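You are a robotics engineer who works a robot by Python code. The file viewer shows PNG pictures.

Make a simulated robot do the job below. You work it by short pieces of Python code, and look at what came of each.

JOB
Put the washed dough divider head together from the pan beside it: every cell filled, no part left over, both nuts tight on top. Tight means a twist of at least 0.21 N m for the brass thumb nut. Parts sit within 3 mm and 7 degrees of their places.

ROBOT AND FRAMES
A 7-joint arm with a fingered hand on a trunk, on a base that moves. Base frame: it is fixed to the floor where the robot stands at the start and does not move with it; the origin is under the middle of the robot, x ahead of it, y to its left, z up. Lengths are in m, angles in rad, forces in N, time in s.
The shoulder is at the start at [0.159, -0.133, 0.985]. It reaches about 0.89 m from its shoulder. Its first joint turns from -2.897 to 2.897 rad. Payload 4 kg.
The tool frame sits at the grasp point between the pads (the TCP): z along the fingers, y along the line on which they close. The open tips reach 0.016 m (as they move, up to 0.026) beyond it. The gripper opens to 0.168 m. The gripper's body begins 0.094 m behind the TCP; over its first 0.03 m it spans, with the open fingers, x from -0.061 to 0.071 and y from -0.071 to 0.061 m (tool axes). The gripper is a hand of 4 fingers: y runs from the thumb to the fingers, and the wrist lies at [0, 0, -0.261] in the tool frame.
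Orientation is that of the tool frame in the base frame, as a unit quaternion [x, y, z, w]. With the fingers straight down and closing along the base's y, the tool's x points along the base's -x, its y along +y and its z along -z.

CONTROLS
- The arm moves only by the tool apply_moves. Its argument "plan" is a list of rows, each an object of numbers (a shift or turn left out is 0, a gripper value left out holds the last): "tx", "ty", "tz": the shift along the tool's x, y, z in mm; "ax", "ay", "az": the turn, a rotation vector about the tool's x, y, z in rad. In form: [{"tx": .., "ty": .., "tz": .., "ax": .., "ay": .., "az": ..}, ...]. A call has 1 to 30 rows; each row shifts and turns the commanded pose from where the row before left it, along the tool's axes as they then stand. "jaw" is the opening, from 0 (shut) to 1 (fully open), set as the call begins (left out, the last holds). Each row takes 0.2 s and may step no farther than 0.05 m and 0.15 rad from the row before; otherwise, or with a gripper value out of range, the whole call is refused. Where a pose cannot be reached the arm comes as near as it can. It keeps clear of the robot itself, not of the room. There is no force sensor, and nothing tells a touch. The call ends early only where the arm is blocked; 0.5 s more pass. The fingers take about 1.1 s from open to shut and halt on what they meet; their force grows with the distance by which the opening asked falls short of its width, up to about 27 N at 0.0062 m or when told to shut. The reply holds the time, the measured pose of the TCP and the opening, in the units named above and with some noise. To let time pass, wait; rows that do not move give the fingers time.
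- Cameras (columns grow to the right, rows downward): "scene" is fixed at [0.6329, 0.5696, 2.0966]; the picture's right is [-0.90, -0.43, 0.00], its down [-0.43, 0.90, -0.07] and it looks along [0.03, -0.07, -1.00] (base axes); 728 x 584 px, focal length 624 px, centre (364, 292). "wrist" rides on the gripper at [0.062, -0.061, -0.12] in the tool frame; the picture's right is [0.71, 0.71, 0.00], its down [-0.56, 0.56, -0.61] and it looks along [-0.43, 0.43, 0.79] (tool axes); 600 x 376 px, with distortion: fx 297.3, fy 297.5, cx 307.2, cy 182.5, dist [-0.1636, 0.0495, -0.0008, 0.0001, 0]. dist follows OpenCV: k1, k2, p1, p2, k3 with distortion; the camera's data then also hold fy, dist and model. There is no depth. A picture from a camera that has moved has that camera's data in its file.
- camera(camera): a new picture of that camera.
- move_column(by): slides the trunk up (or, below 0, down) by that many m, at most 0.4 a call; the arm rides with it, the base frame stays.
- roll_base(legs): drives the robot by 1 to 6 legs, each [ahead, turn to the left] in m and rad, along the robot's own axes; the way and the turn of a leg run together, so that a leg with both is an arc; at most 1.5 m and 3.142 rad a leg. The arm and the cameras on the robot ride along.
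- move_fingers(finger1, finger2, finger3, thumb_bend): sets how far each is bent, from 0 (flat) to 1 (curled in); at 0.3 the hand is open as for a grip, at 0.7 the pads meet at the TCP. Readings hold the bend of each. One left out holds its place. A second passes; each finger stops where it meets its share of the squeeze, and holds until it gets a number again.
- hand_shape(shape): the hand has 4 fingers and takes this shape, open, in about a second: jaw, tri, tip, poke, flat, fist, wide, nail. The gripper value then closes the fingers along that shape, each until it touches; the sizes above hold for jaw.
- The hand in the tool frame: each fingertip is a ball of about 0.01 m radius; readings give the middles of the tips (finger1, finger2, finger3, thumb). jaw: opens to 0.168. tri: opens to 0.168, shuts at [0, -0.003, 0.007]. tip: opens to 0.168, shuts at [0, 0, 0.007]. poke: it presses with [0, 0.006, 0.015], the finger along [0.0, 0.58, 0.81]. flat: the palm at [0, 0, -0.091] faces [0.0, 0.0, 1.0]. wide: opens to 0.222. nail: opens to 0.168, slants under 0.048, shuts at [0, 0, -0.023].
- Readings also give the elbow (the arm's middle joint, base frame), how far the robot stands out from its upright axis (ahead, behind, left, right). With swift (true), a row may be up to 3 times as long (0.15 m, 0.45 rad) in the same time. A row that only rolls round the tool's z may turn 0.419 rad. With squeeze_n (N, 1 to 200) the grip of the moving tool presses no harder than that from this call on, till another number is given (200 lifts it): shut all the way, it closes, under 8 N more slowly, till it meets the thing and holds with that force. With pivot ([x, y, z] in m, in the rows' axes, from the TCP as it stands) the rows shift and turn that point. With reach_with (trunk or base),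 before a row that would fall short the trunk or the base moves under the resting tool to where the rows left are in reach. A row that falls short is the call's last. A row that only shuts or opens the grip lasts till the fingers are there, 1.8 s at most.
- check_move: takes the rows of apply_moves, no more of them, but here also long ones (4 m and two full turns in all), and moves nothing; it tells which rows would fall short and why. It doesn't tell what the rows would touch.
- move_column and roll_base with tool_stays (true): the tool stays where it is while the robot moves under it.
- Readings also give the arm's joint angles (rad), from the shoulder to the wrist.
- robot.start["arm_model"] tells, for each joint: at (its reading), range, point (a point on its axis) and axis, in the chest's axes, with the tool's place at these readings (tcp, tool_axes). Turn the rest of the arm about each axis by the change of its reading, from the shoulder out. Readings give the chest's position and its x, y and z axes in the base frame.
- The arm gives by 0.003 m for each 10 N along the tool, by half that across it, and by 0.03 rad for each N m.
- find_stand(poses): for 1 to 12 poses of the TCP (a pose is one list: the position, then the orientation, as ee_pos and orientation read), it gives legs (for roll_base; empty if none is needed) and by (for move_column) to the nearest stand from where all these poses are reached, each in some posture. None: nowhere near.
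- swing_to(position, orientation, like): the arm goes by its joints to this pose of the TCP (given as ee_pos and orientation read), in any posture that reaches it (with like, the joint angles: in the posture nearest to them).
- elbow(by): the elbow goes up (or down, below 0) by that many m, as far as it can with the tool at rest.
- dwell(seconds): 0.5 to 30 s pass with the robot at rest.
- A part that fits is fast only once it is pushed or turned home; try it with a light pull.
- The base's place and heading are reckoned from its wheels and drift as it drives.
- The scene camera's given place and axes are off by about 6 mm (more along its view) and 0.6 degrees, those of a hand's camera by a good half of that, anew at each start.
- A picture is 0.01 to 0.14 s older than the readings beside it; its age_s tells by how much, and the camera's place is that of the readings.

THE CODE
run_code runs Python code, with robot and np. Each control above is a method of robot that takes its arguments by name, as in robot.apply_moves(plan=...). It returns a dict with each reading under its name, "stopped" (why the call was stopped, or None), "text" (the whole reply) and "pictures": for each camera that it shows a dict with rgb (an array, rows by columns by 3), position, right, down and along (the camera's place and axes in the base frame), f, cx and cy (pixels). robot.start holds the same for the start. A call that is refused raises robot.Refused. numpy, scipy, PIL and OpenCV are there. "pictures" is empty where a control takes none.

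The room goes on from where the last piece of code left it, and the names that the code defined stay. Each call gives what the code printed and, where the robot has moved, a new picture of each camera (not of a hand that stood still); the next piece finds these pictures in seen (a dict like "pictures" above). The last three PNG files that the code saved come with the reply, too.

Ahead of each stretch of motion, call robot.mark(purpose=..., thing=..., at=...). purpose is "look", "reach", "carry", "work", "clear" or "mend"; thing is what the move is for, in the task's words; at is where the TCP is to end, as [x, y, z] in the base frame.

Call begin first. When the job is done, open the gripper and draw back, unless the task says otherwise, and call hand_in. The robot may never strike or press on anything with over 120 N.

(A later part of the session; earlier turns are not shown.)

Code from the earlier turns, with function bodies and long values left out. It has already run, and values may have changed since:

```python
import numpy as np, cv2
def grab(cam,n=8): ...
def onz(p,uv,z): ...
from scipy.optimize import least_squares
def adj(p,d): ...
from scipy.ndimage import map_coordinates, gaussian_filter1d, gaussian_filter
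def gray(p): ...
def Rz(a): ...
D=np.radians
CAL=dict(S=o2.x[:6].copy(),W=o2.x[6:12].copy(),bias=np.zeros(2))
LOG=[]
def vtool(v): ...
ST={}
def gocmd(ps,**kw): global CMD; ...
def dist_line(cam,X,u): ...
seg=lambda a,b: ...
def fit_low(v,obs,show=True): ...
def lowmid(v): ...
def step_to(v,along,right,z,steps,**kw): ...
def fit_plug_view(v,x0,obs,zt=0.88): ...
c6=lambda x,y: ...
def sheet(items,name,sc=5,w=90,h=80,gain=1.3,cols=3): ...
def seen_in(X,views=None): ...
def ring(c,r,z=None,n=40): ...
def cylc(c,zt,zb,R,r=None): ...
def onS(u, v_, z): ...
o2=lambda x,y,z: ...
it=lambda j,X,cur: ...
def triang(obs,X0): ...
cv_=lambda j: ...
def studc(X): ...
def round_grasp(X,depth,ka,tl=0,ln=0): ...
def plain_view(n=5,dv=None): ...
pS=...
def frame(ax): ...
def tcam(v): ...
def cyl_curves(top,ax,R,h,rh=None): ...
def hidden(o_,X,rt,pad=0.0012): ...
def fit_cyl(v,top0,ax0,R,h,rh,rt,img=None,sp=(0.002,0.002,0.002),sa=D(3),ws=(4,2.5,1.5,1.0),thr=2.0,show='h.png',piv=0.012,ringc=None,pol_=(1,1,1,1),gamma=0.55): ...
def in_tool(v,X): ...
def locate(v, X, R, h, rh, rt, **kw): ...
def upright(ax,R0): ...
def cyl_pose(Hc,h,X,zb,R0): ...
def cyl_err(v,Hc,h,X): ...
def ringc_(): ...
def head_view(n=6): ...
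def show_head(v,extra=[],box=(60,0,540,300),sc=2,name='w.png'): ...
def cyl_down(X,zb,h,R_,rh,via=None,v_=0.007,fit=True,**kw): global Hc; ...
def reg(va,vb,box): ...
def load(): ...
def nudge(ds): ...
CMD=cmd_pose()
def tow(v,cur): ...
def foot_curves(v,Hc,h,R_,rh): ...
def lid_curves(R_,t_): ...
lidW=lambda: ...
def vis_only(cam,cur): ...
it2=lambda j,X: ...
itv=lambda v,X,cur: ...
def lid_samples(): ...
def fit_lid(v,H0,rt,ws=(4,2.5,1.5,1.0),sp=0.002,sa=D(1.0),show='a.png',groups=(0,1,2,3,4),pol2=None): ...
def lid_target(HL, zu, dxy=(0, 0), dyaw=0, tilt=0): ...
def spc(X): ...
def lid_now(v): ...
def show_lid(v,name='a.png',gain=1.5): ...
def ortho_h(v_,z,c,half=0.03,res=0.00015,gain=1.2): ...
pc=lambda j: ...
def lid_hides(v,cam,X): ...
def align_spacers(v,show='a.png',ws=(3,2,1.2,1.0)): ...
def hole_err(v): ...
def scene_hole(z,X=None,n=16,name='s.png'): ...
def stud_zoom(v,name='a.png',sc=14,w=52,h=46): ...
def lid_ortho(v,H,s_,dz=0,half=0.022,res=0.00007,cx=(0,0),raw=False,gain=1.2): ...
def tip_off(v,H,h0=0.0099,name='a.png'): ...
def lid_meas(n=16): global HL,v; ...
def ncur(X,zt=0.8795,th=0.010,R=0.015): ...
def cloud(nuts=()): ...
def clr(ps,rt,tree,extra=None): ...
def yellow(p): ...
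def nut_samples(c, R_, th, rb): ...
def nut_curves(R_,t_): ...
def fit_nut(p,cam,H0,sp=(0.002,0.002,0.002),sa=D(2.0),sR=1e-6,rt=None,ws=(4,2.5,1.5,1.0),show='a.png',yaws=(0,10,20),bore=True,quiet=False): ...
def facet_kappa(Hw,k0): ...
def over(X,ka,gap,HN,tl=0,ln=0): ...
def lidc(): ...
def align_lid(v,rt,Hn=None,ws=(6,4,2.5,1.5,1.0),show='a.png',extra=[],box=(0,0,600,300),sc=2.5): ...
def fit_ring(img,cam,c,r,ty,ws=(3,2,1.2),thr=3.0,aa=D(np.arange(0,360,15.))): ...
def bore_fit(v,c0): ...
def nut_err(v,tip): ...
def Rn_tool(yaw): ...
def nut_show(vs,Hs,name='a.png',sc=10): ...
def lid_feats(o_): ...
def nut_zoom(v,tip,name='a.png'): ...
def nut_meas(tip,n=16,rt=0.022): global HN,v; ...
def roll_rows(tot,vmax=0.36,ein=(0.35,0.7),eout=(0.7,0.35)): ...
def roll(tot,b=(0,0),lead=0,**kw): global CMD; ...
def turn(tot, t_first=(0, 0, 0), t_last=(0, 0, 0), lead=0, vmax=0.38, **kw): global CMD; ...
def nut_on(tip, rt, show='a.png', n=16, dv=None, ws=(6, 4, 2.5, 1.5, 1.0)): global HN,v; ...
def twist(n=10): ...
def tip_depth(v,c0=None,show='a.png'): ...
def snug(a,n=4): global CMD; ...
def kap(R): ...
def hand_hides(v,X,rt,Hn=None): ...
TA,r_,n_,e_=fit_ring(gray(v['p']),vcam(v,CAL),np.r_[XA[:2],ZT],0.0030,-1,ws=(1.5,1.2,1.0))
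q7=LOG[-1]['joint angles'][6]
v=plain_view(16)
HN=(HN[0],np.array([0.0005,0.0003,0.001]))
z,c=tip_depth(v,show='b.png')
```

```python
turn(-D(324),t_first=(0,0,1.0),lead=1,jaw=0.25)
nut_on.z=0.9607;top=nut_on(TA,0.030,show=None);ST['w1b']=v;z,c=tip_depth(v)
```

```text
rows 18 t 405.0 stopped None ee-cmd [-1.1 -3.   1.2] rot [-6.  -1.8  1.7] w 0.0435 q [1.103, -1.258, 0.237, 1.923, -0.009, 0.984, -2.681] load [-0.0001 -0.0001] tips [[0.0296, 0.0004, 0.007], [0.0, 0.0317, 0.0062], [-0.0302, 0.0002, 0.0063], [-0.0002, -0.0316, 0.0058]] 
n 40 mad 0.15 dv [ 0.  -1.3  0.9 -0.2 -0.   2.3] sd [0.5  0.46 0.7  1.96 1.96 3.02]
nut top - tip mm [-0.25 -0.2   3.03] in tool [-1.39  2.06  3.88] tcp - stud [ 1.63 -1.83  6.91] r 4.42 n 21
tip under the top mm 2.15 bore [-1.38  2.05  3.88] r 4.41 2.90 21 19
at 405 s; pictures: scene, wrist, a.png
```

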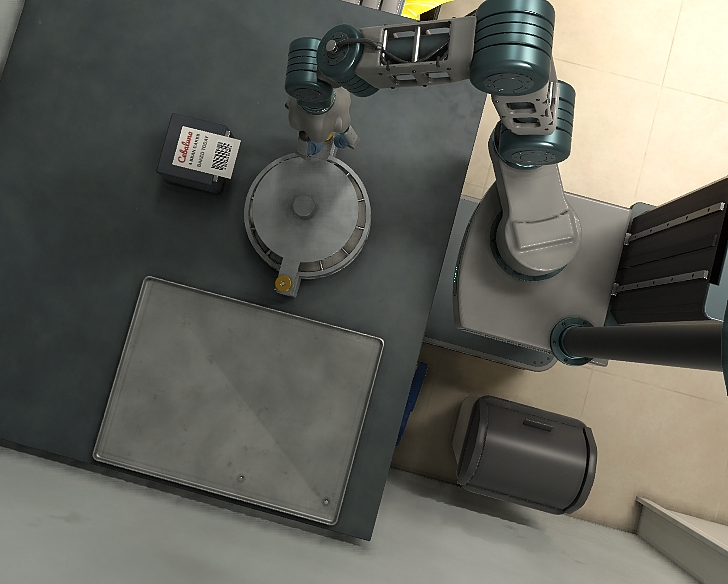

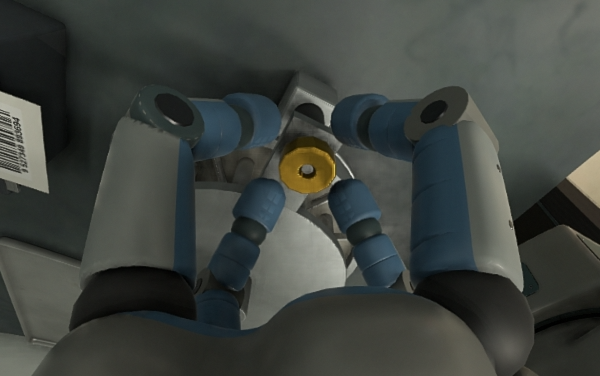

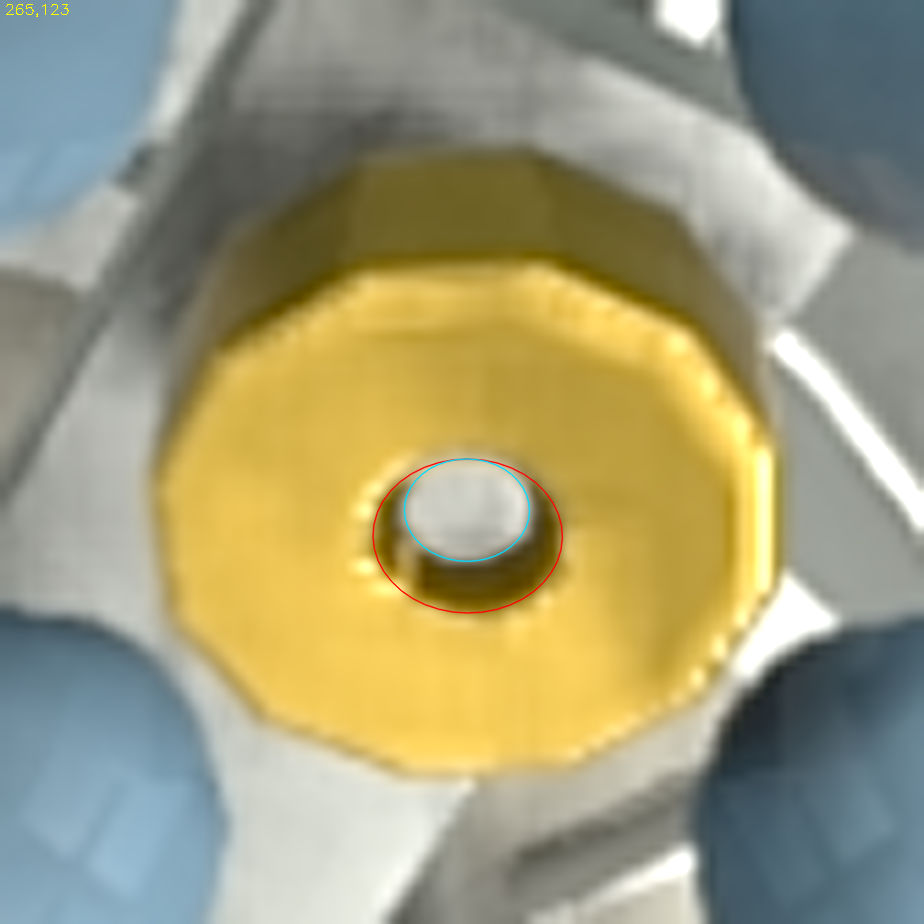

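```python
gocmd([(CMD[0]+np.array([-1.0,1.2,-2.0])*1e-3,CMD[1]@Rz(-0.10))])
top=nut_on(TA,0.030,show=None,n=8)
assert HN[1][2]<0.0035 and np.hypot(*HN[1][:2])<0.003
turn(D(335),t_first=(0,0,-0.3),lead=1,jaw=0.0);twist(2)
v=plain_view(16);ST['w2']=v;HN=(HN[0],np.array([0,0,0.0015]));z,c=tip_depth(v)
```

```text
rows 1 t 405.6 stopped None ee-cmd [-0.3  0.3  1. ] w 0.0435 q [1.101, -1.267, 0.243, 1.927, -0.007, 0.976, -2.777] chest z 1.1092 
n 48 mad 0.17 dv [-0.2 -0.2  1.4  0.1  0.1 -6.1] sd [0.4  0.52 0.7  1.96 1.96 2.19]
nut top - tip mm [-0.16 -0.15  2.96] in tool [0.94 0.88 1.34] tcp - stud [0.76 0.77 4.3 ] r 4.43 n 21
rows 19 t 411.3 stopped None ee-cmd [-0.5 -0.9 -0.7] rot [-4.3 -1.8  0.5] w 0.0276 q [0.731, -0.806, 0.061, 2.166, 0.0, 0.918, 2.978] load [0.0004 0.    ] tips [[0.021, -0.0004, 0.0065], [-0.0002, 0.0224, 0.0061], [-0.021, -0.0004, 0.0061], [-0.0007, -0.02, 0.0055]] 
lag about z mrad 1.9 +- 0.0
tip under the top mm 1.12 bore [0.39 0.84 1.5 ] r 4.59 3.07 20 21
at 411 s; pictures: scene, wrist, a.png
```

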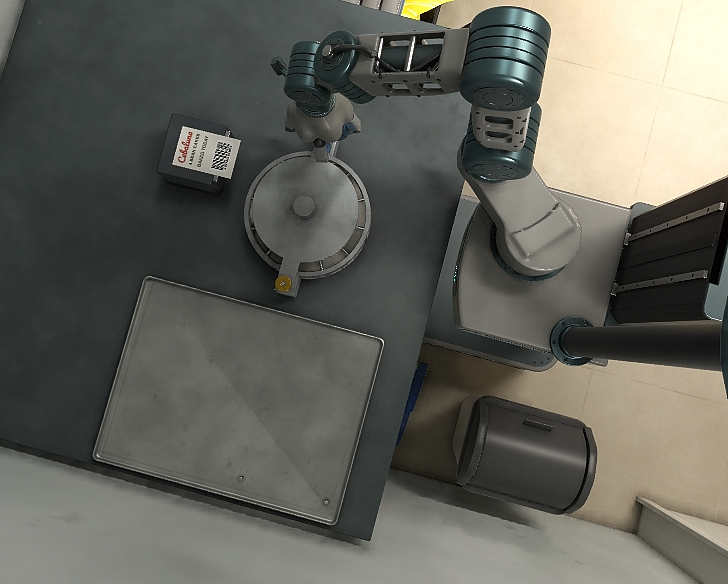

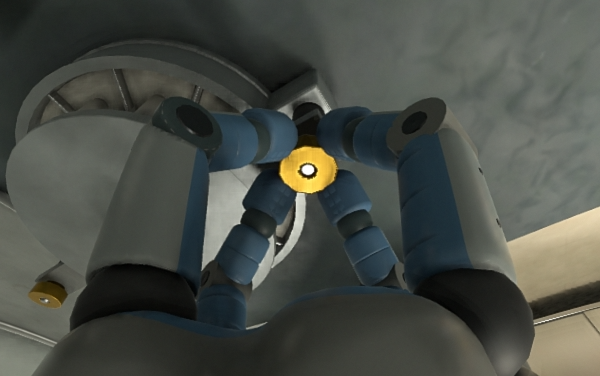

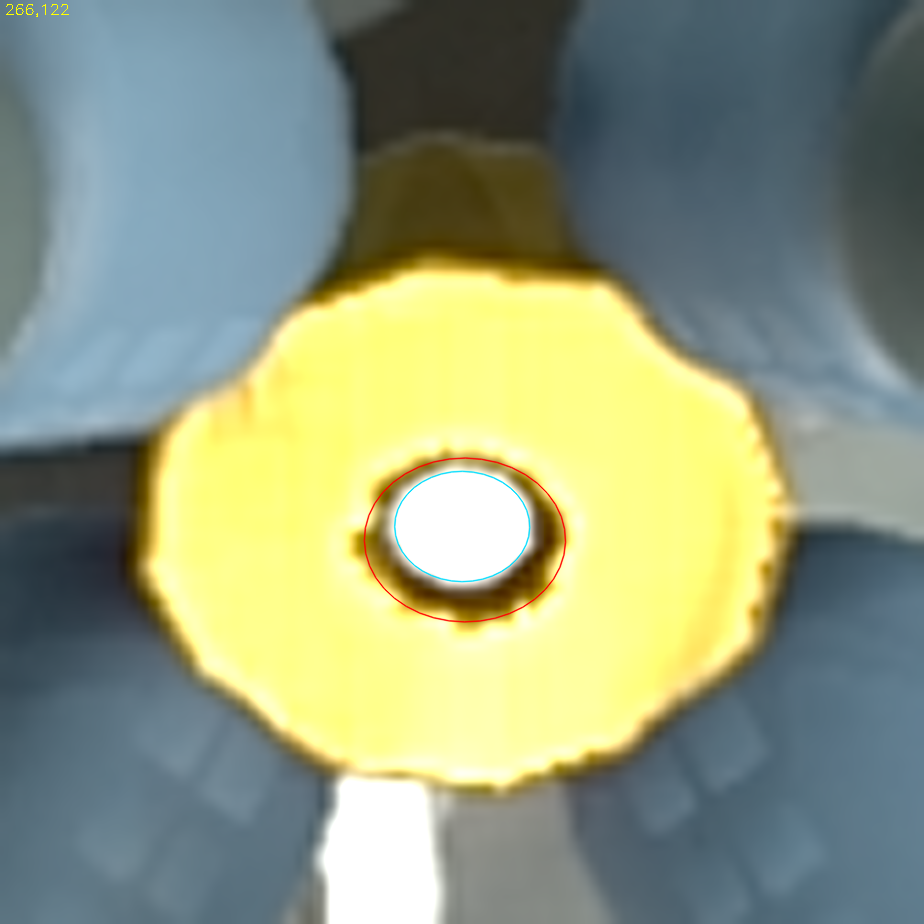

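```python
def cycle(fwd,dz0=-1.0,dz1=-0.5,tip=TA,z=0.959):
    global v,HN
    turn(-D(330),t_first=(0,0,dz0),lead=1,jaw=0.25)
    nut_on.z=z;top=nut_on(tip,0.030,show='b.png');b=HN[1].copy();pt,Rt=vtool(v);d=(tip-pt)*1e3;cycle.v=v
    assert -0.002<b[2]<0.0042 and np.hypot(*b[:2])<0.003,b
    turn(D(fwd),t_first=(d[0]*0.4,d[1]*0.4,dz1),lead=1,jaw=0.0);twist(2)
    v=plain_view(16);HN=(HN[0],np.array([0,0,b[2]]));return tip_depth(v)
z,c=cycle(330);ST['w3']=v
```

```text
rows 18 t 416.7 stopped None ee-cmd [-1.2 -0.9  0.2] rot [-3.2 -2.   0.3] w 0.0434 q [1.114, -1.281, 0.246, 1.929, -0.003, 0.97, -2.684] load [0.0001 0.    ] tips [[0.0293, 0.0005, 0.007], [0.0002, 0.0306, 0.0061], [-0.0305, 0.0001, 0.0059], [0.0, -0.0292, 0.0057]] 
n 38 mad 0.17 dv [-0.3 -0.7  1.2 -0.  -0.   2.8] sd [0.55 0.45 0.71 1.96 1.95 3.14]
nut top - tip mm [-0.42 -0.34  1.62] in tool [ 1.32 -0.52  0.32] tcp - stud [-0.79  1.03  1.95] r 4.39 n 21
rows 18 t 421.8 stopped None ee-cmd [-1.3 -1.1 -1.1] rot [-2.2  1.6  0.5] w 0.0251 q [0.731, -0.808, 0.068, 2.169, 0.002, 0.906, 2.976] load [-0.0002  0.0001] tips [[0.0197, -0.0009, 0.0067], [-0.0001, 0.0208, 0.0056], [-0.0204, -0.0001, 0.0058], [0.0002, -0.0185, 0.0045]] 
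lag about z mrad 0.1 +- 0.0
tip under the top mm 0.26 bore [0.21 0.74 0.32] r 4.56 3.13 20 21
at 422 s; pictures: scene, wrist, b.png, a.png
```

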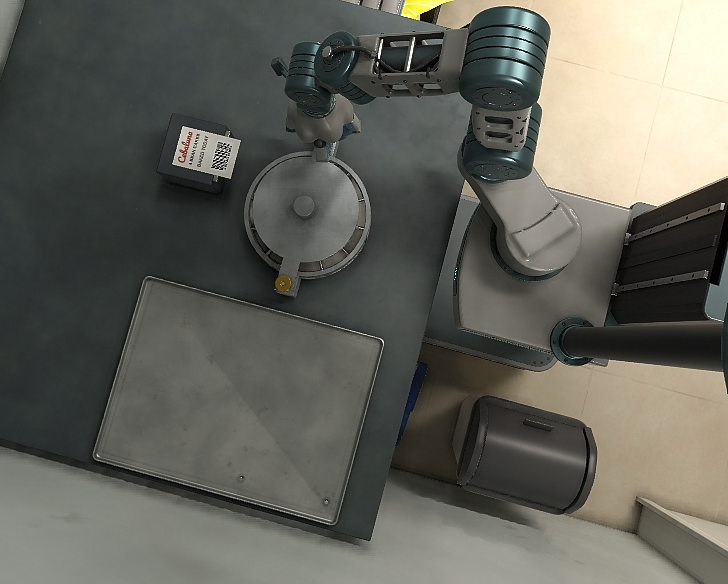

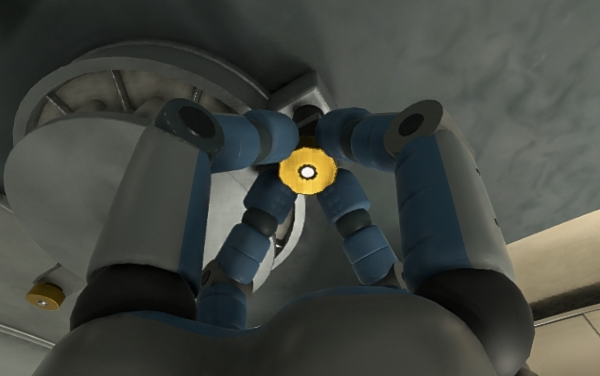

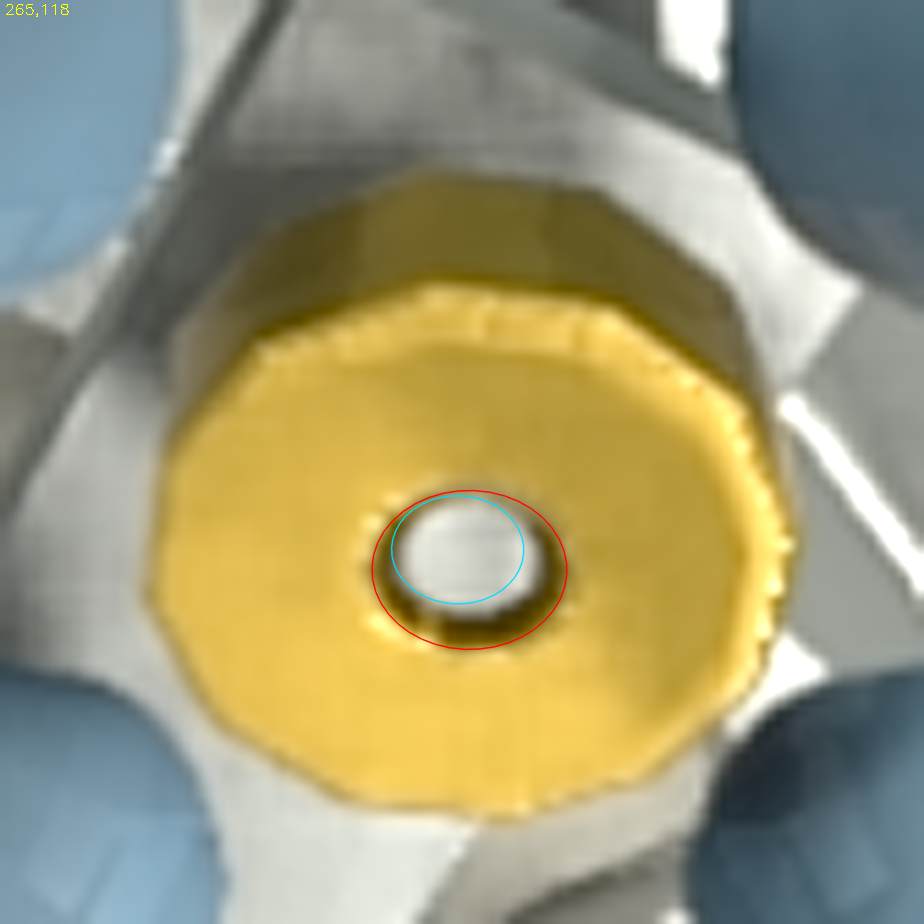

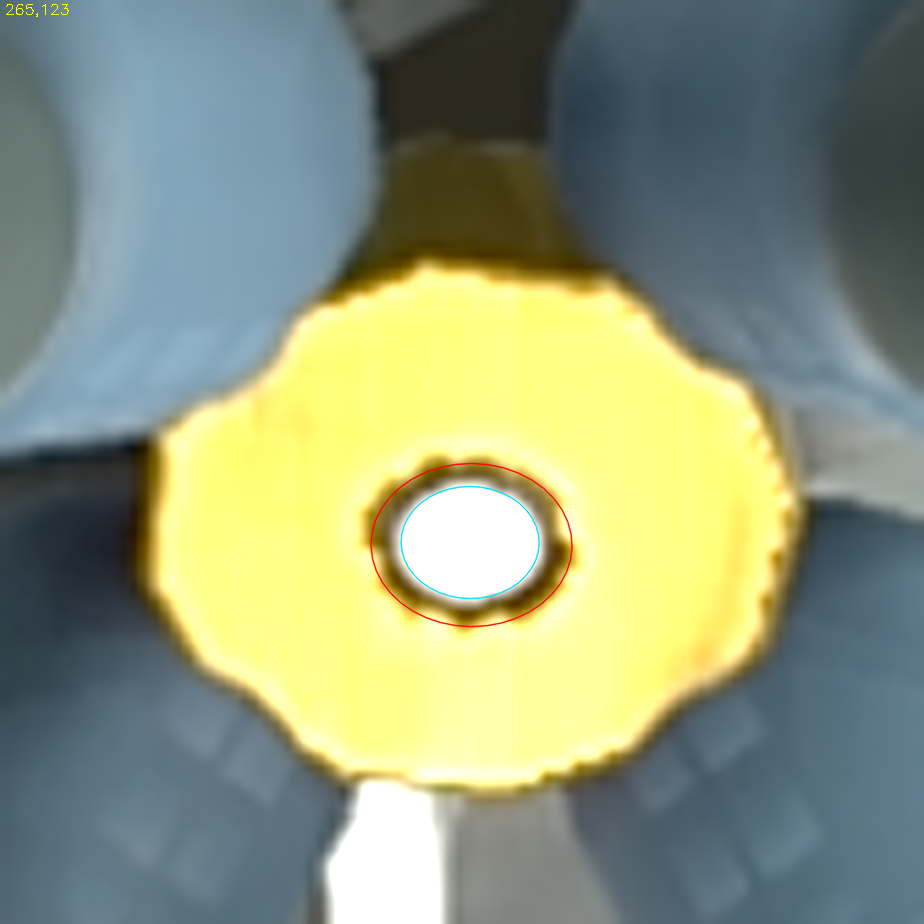

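```python
z,c=cycle(330,dz0=0.4,dz1=-0.5,z=0.958);ST['w4']=v
```

```text
rows 18 t 426.5 stopped None ee-cmd [ 0.6 -2.7 -0.4] rot [-4.3  2.3 -2.5] w 0.0429 q [1.122, -1.292, 0.258, 1.913, 0.0, 0.974, -2.693] load [-0.0001 -0.0002] tips [[0.0316, -0.0007, 0.0079], [-0.0008, 0.0316, 0.0075], [-0.0309, -0.0005, 0.0068], [-0.0005, -0.0306, 0.007]] 
n 41 mad 0.23 dv [ 1.4 -1.3  1.2 -0.3 -0.3  7. ] sd [0.54 0.45 0.72 1.96 1.96 3.07]
nut top - tip mm [ 0.5   0.41 -0.24] in tool [0.17 1.89 2.12] tcp - stud [2.39 0.39 1.88] r 4.44 n 21
rows 18 t 431.6 stopped None ee-cmd [-4.9 -1.8 -0.4] rot [-2.7 -2.9  2.1] w 0.0267 q [0.735, -0.805, 0.058, 2.178, -0.005, 0.911, 2.978] load [-0.0005 -0.0002] tips [[0.02, -0.0002, 0.0066], [-0.0001, 0.0177, 0.0053], [-0.0199, 0.0007, 0.0061], [0.0002, -0.0233, 0.0065]] 
lag about z mrad 3.5 +- 0.0
tip under the top mm -1.07 bore [ 0.63 -3.22  2.12] r 4.82 3.07 21 21
at 432 s; pictures: scene, wrist, b.png, a.png
```

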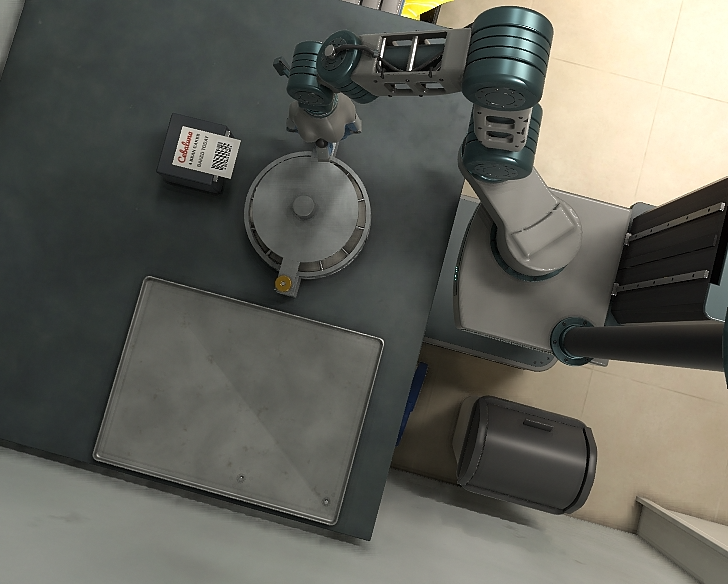

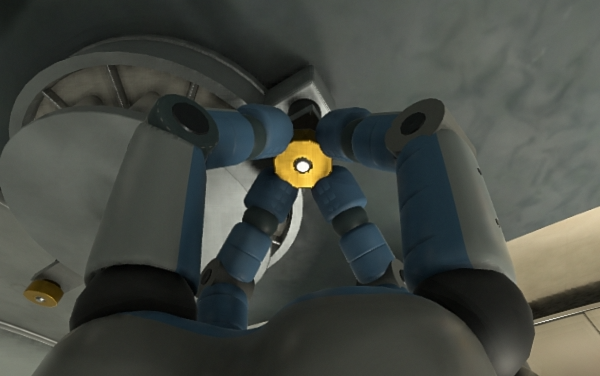

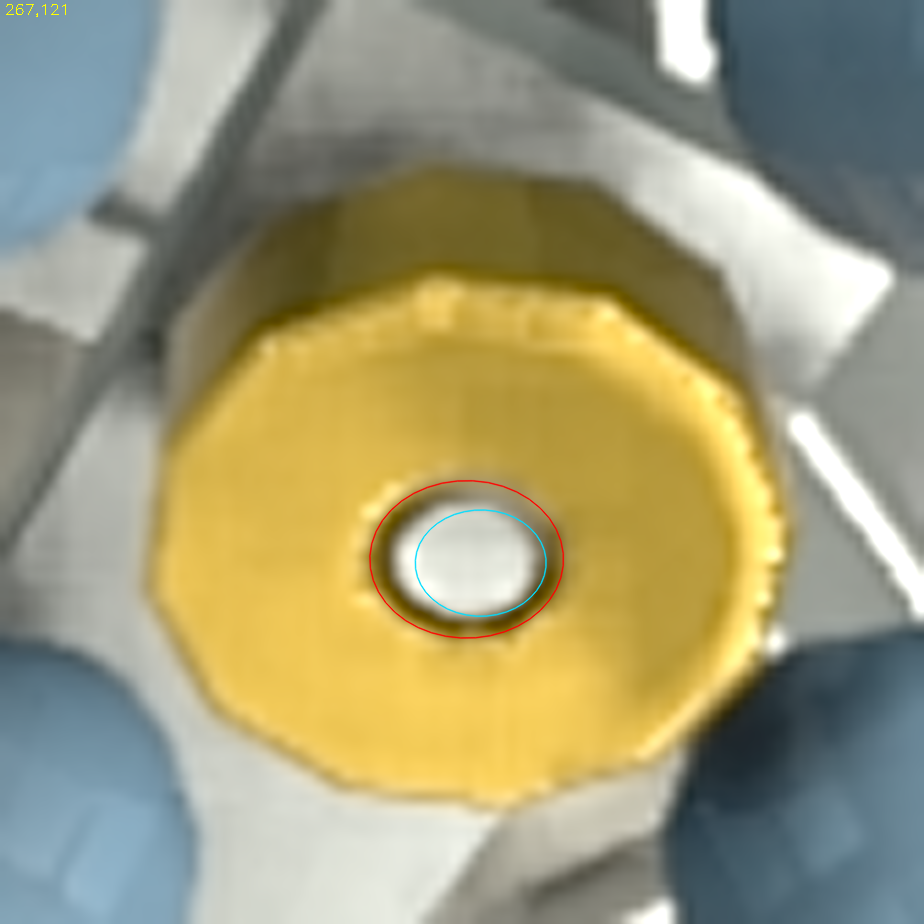

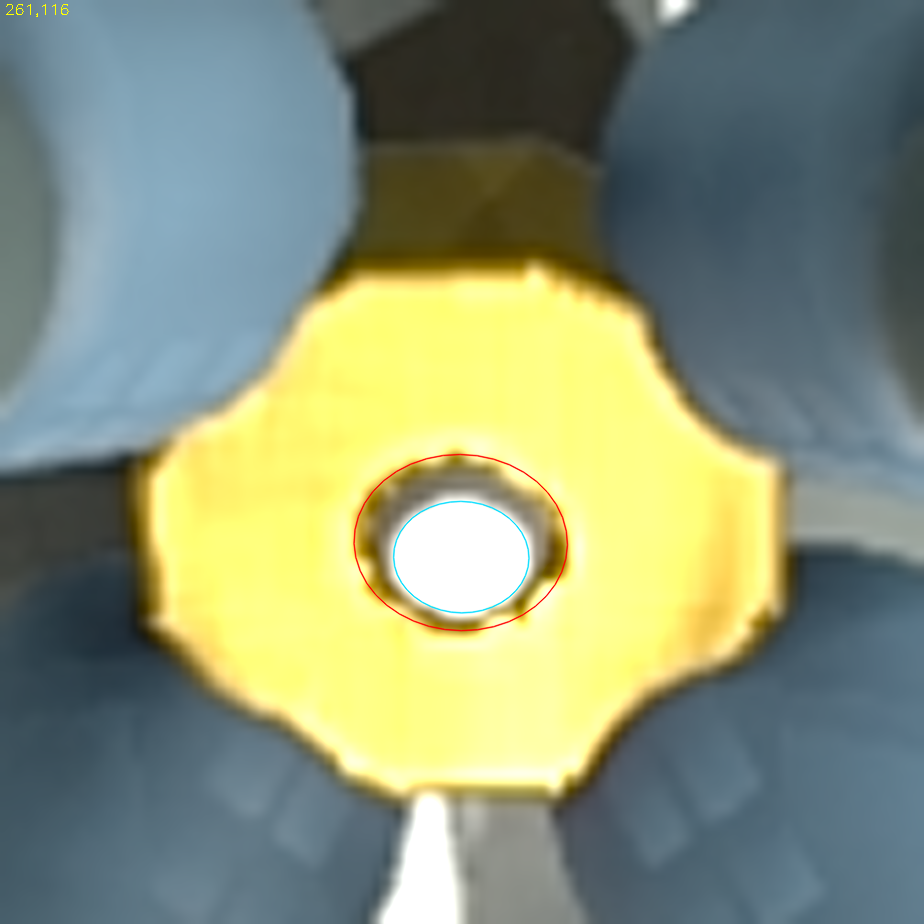

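```python
turn(-D(318),t_first=(0,0,-0.2),lead=1,jaw=0.25);twist(2)
nut_on.z=0.957;top=nut_on(TA,0.030,show='b.png');ST['w4b']=v;z,c=tip_depth(v)
```

```text
rows 18 t 436.3 stopped None ee-cmd [-1.9 -0.4 -0.2] rot [-0.5 -2.1  1.5] w 0.0423 q [1.11, -1.278, 0.244, 1.937, -0.002, 0.96, -2.478] load [-0.0002 -0.0001] tips [[0.0318, -0.0004, 0.0059], [-0.0003, 0.0302, 0.0064], [-0.0299, -0.0005, 0.0065], [-0.0004, -0.0308, 0.0072]] 
lag about z mrad -0.1 +- 0.0
n 29 mad 0.17 dv [ 1.6  1.6 -0.5  0.1 -0.3  3.5] sd [0.53 0.36 0.68 1.91 1.97 3.13]
nut top - tip mm [ 0.35  0.18 -0.65] in tool [2.41 0.84 0.34] tcp - stud [ 1.9   2.21 -0.31] r 4.44 n 21
tip under the top mm -0.67 bore [2.41 0.84 0.34] r 4.43 3.02 21 21
at 436 s; pictures: scene, wrist, b.png, a.png
```

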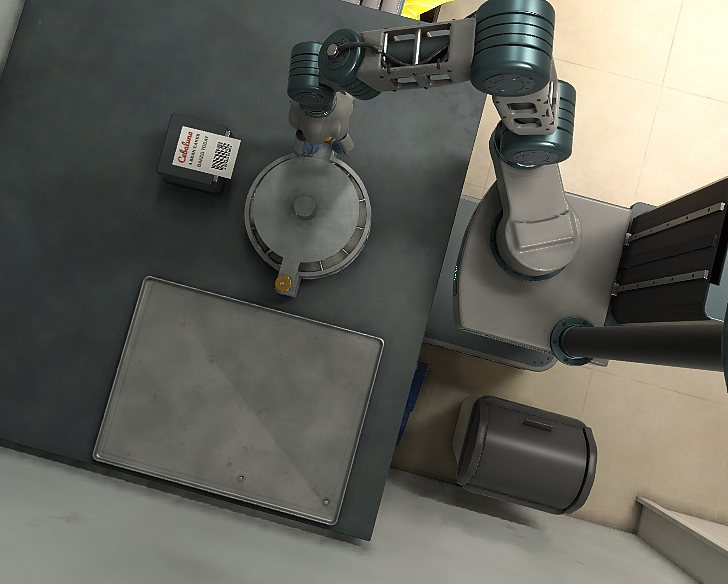

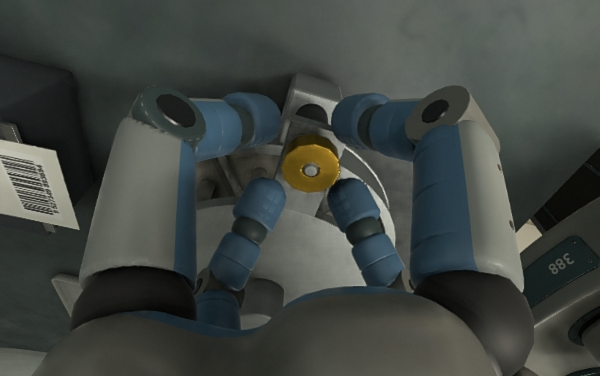

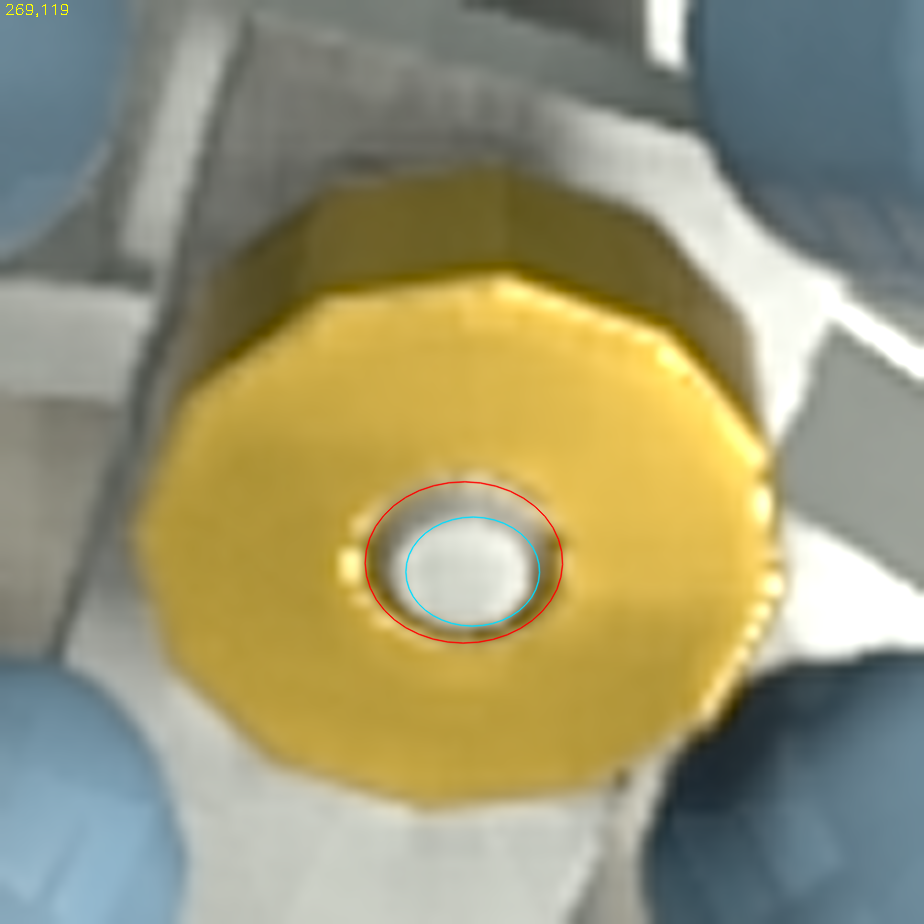

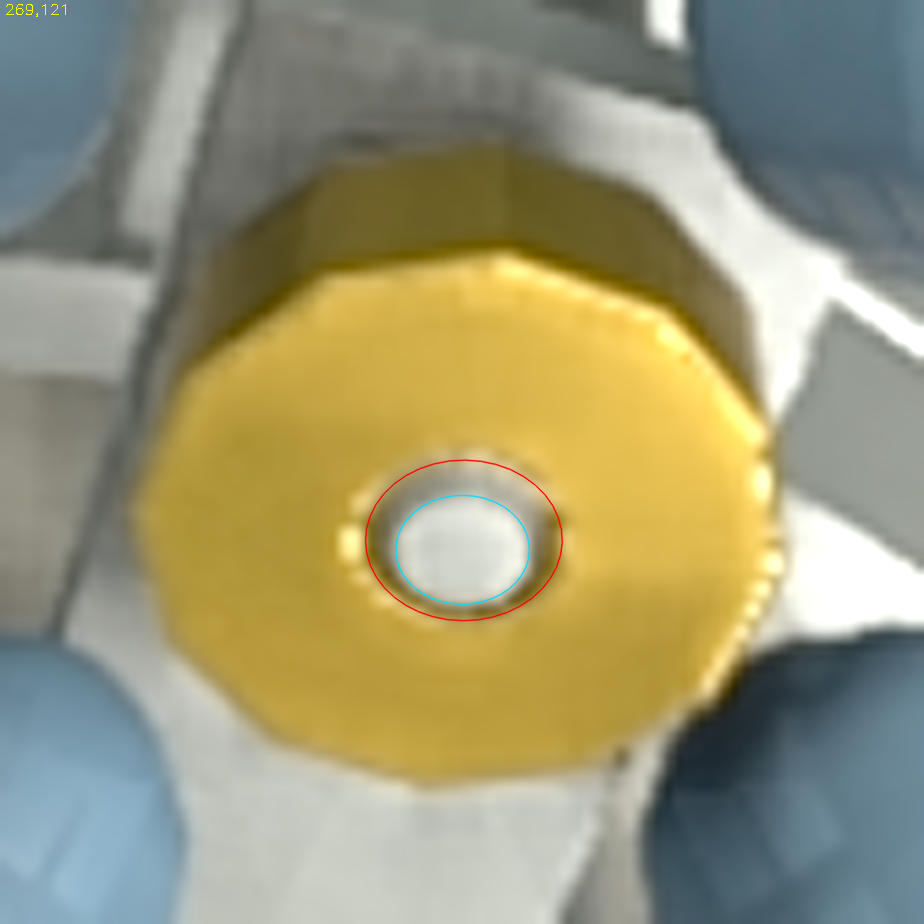

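```python
pq2=grab('scene',16)
def shift_px(pa,pb,box):
    x0,y0,x1,y1=box;a=gray(pa);b=gray(pb);yy,xx=np.mgrid[y0:y1,x0:x1].astype(float)
    a=gaussian_filter(a,0.8);b=gaussian_filter(b,0.8)
    o_=least_squares(lambda x:(map_coordinates(b,[yy+x[1],xx+x[0]],order=1)*x[2]+x[3]-a[y0:y1,x0:x1]).ravel(),[0.3,0.3,1,0],loss='soft_l1',f_scale=3);return o_.x[:2]
camq2=adj(pq2,CAL['S'])
for nm,box,z_ in (('lug B',(270,270,303,300),0.92),('ring left',(242,190,256,240),0.90),('ring right',(358,190,375,240),0.90),('printer',(157,150,215,195),0.93),('pan corner',(90,430,130,470),0.87)):
    d_=shift_px(pS,pq2,box);u_=np.array([[(box[0]+box[2])/2,(box[1]+box[3])/2]]);print(nm,d_.round(2),((np.ravel(onz(camq2,u_+d_,z_))-np.ravel(onz(camq2,u_,z_)))*1e3).round(1))
t_=CMD[1]@np.array([2.2,1.0,0])*0.62e-3+[0,0,0.0010]
gocmd([(CMD[0]+t_,CMD[1]@Rz(-0.12))])
top=nut_on(TA,0.030,show=None);z,c=tip_depth(v)
```

```text
lug B [0.12 0.43] [-0.6  0.6  0. ]
ring left [0.26 0.21] [-0.6  0.2  0. ]
ring right [0.3  0.29] [-0.8  0.3  0. ]
printer [ 0.08 -0.06] [-0.1 -0.2  0. ]
pan corner [0.07 0.05] [-0.2  0.   0. ]
rows 1 t 436.9 stopped None ee-cmd [ 1.1 -2.3 -0.8] w 0.042 q [1.114, -1.278, 0.241, 1.936, -0.002, 0.965, -2.599] chest z 1.1092 
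n 37 mad 0.15 dv [ 2.9 -0.2  0.2 -0.1 -0.4  3.5] sd [0.55 0.43 0.71 1.96 1.97 3.26]
nut top - tip mm [ 0.6   0.4  -0.92] in tool [-0.57  1.77  2.87] tcp - stud [ 2.22 -0.52  1.95] r 4.49 n 20
tip under the top mm -0.60 bore [-0.58  1.77  2.87] r 4.50 3.08 20 21
at 437 s; pictures: scene, wrist, a.png
```

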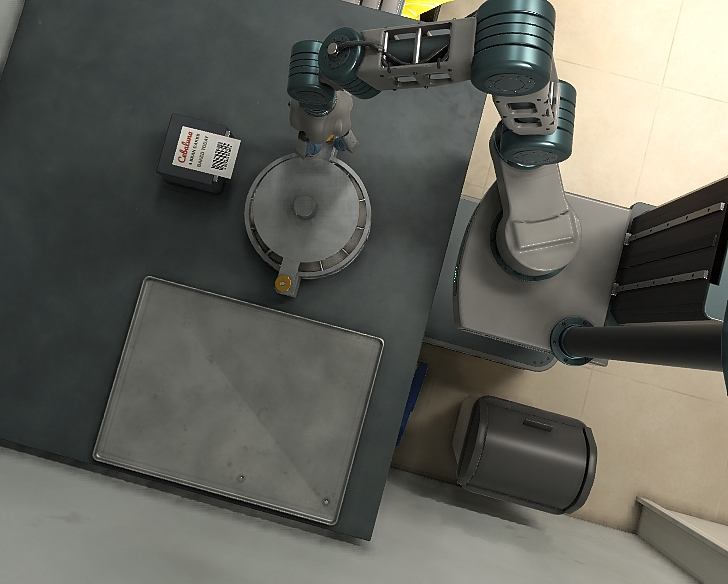

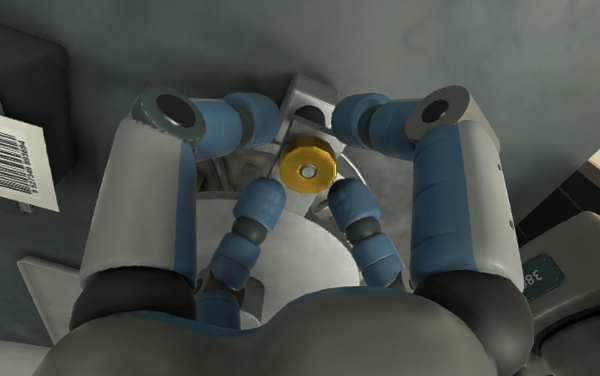

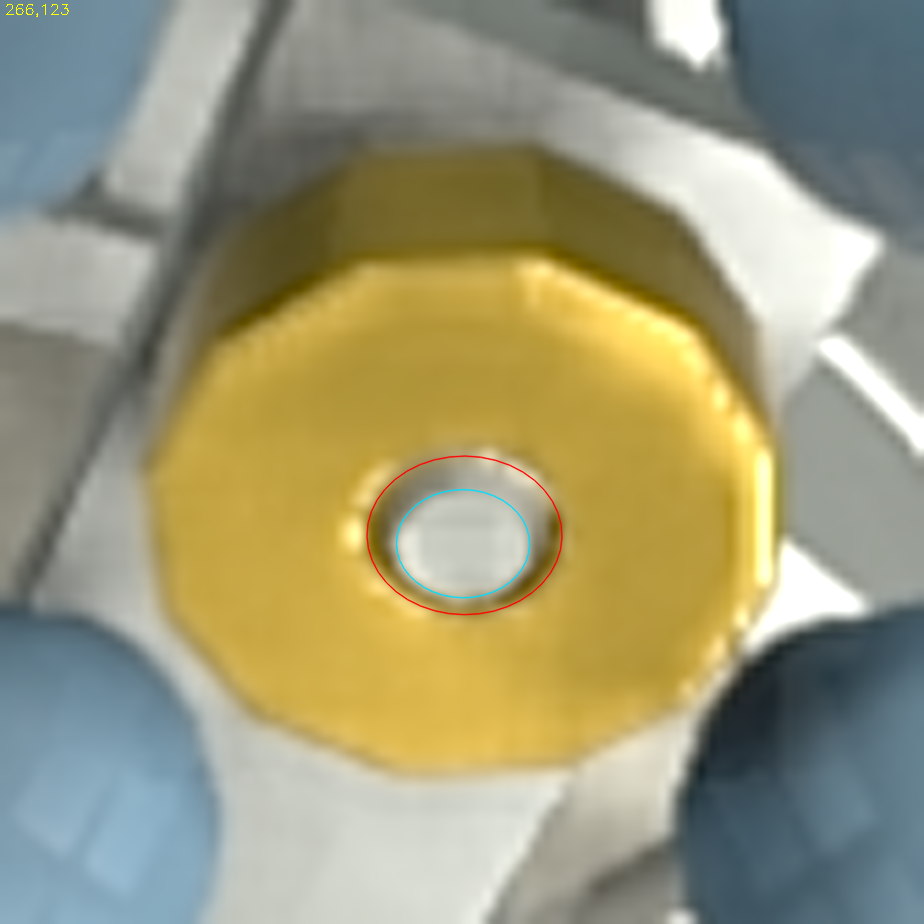

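```python
roll(D(225),b=(-0.0003,0.0014),lead=2,jaw=0.0,vmax=0.27);twist(2)
v=plain_view(16);ST['w5']=v;HN=(HN[0],np.array([0,0.001,0.003]));z,c=tip_depth(v)
```

```text
rows 19 t 441.8 stopped None ee-cmd [-1.4  1.  -0.9] rot [-1.7 -3.1 -4.5] w 0.0215 q [0.899, -1.038, 0.131, 2.086, 0.005, 0.929, 1.286] load [0.0005 0.0001] tips [[0.0192, -0.0005, 0.0063], [0.0002, 0.0214, 0.0068], [-0.0208, 0.0006, 0.005], [-0.0004, -0.0179, 0.0052]] 
lag about z mrad -6.4 +- 0.0
tip under the top mm -0.86 bore [-1.14  1.88  3.  ] r 4.59 3.07 21 21
at 442 s; pictures: scene, wrist, a.png
```

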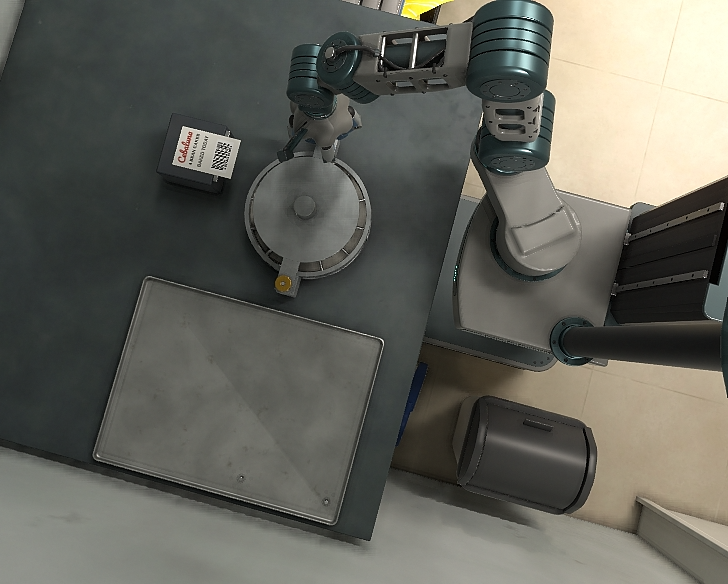

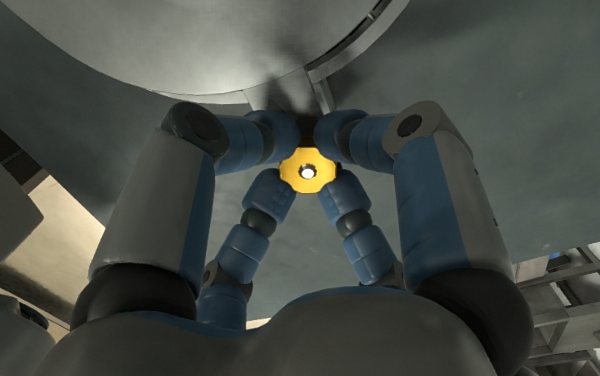

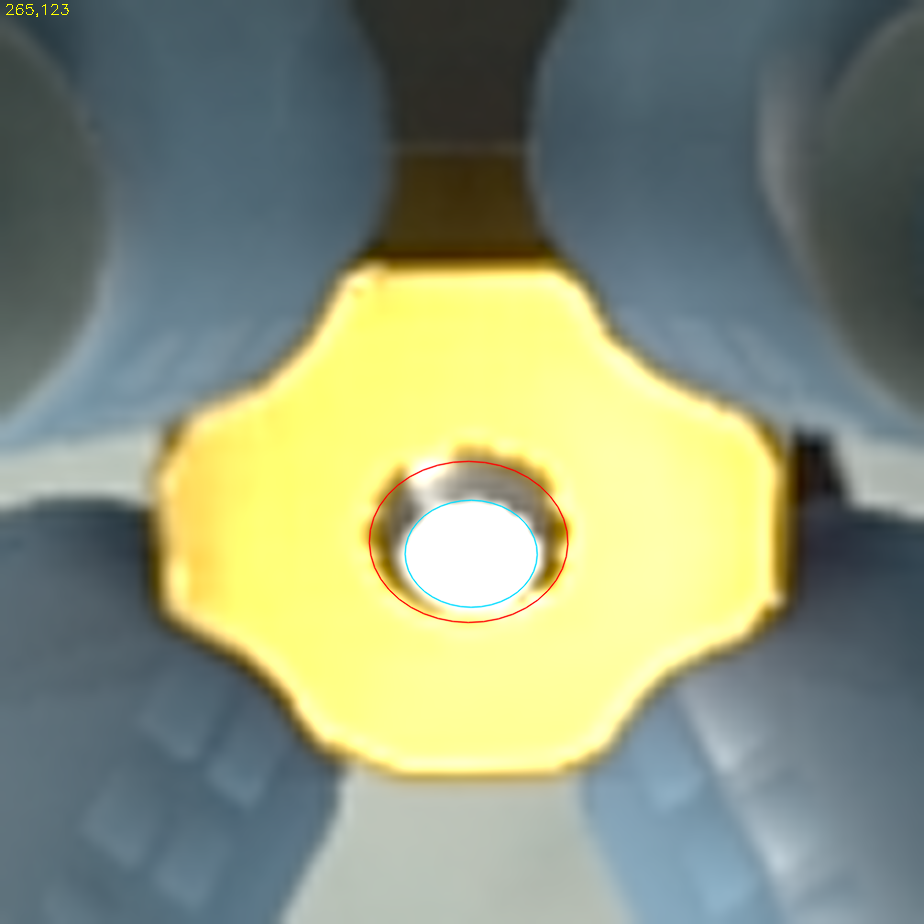

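```python
snug(D(25),n=5);print(load())
v=plain_view(16);ST['w6']=v;z,c=tip_depth(v)
```

```text
rows 5 t 443.3 stopped None ee-cmd [ 0.9  0.1 -1. ] w 0.0214 q [0.853, -0.979, 0.105, 2.119, 0.005, 0.915, 1.703] chest z 1.1092 
rot [ -2.9   3.5 -12.5] [[0.0192, -0.0005, 0.0063], [0.0002, 0.0214, 0.0068], [-0.0208, 0.0006, 0.005], [-0.0004, -0.0179, 0.0052]]
lag about z mrad -13.1 +- 0.0
[0.0006 0.0001]
tip under the top mm -0.94 bore [-0.9   1.89  3.  ] r 4.59 3.07 21 21
at 443 s; pictures: scene, wrist, a.png
```

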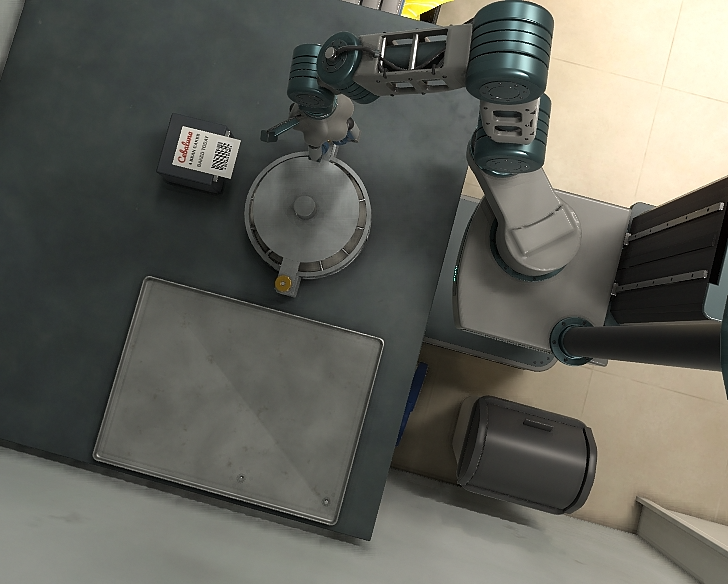

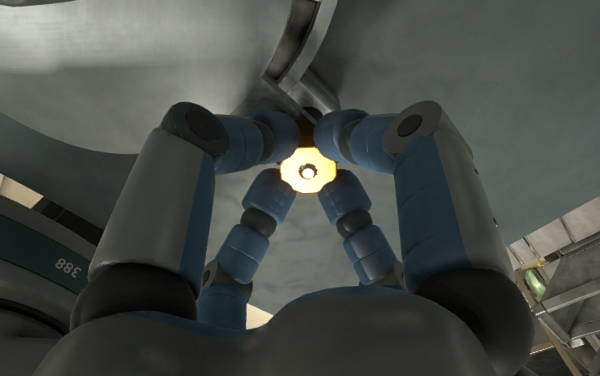

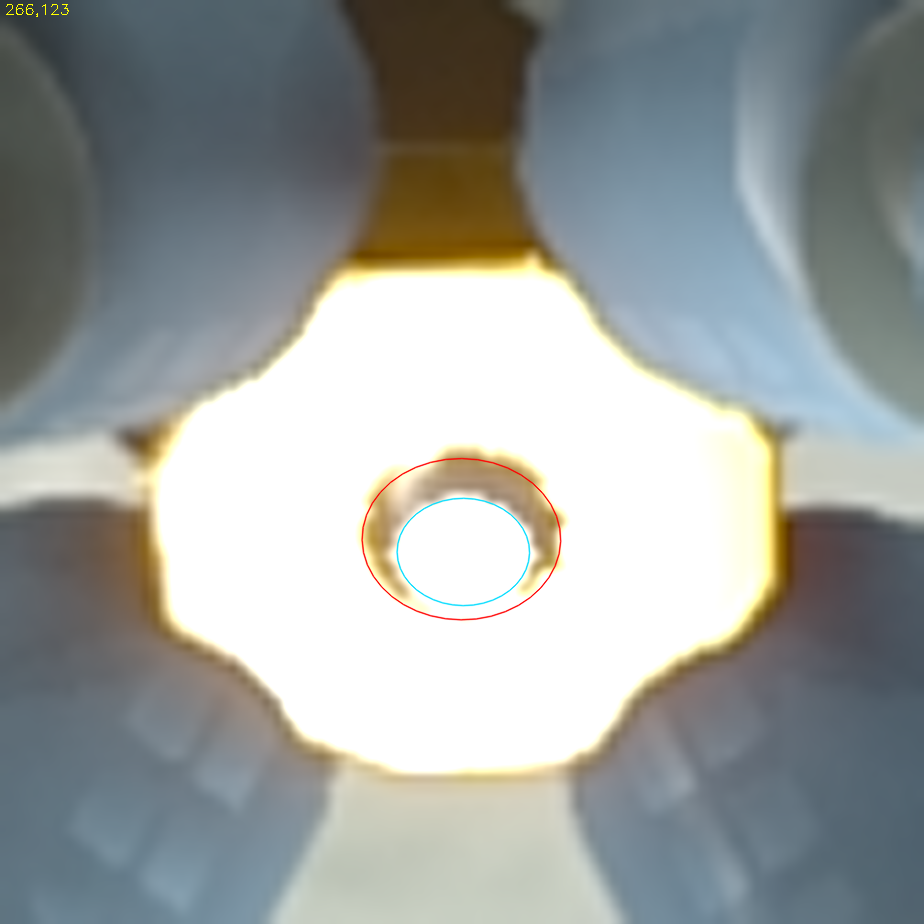

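```python
snug(D(15),n=3);print(load())
v=plain_view(16);ST['w7']=v;z,c=tip_depth(v)
```

```text
rows 3 t 444.4 stopped None ee-cmd [ 1.4  0.1 -1. ] w 0.0214 q [0.824, -0.935, 0.094, 2.131, -0.002, 0.913, 1.944] chest z 1.1079 
rot [  1.4   1.7 -24.2] [[0.0192, -0.0005, 0.0063], [0.0002, 0.0214, 0.0068], [-0.0208, 0.0006, 0.005], [0.0008, -0.018, 0.007]]
lag about z mrad -23.9 +- 0.0
[0.0007 0.0001]
tip under the top mm -0.83 bore [-0.92  2.02  3.  ] r 4.56 3.08 21 21
at 444 s; pictures: scene, wrist, a.png
```

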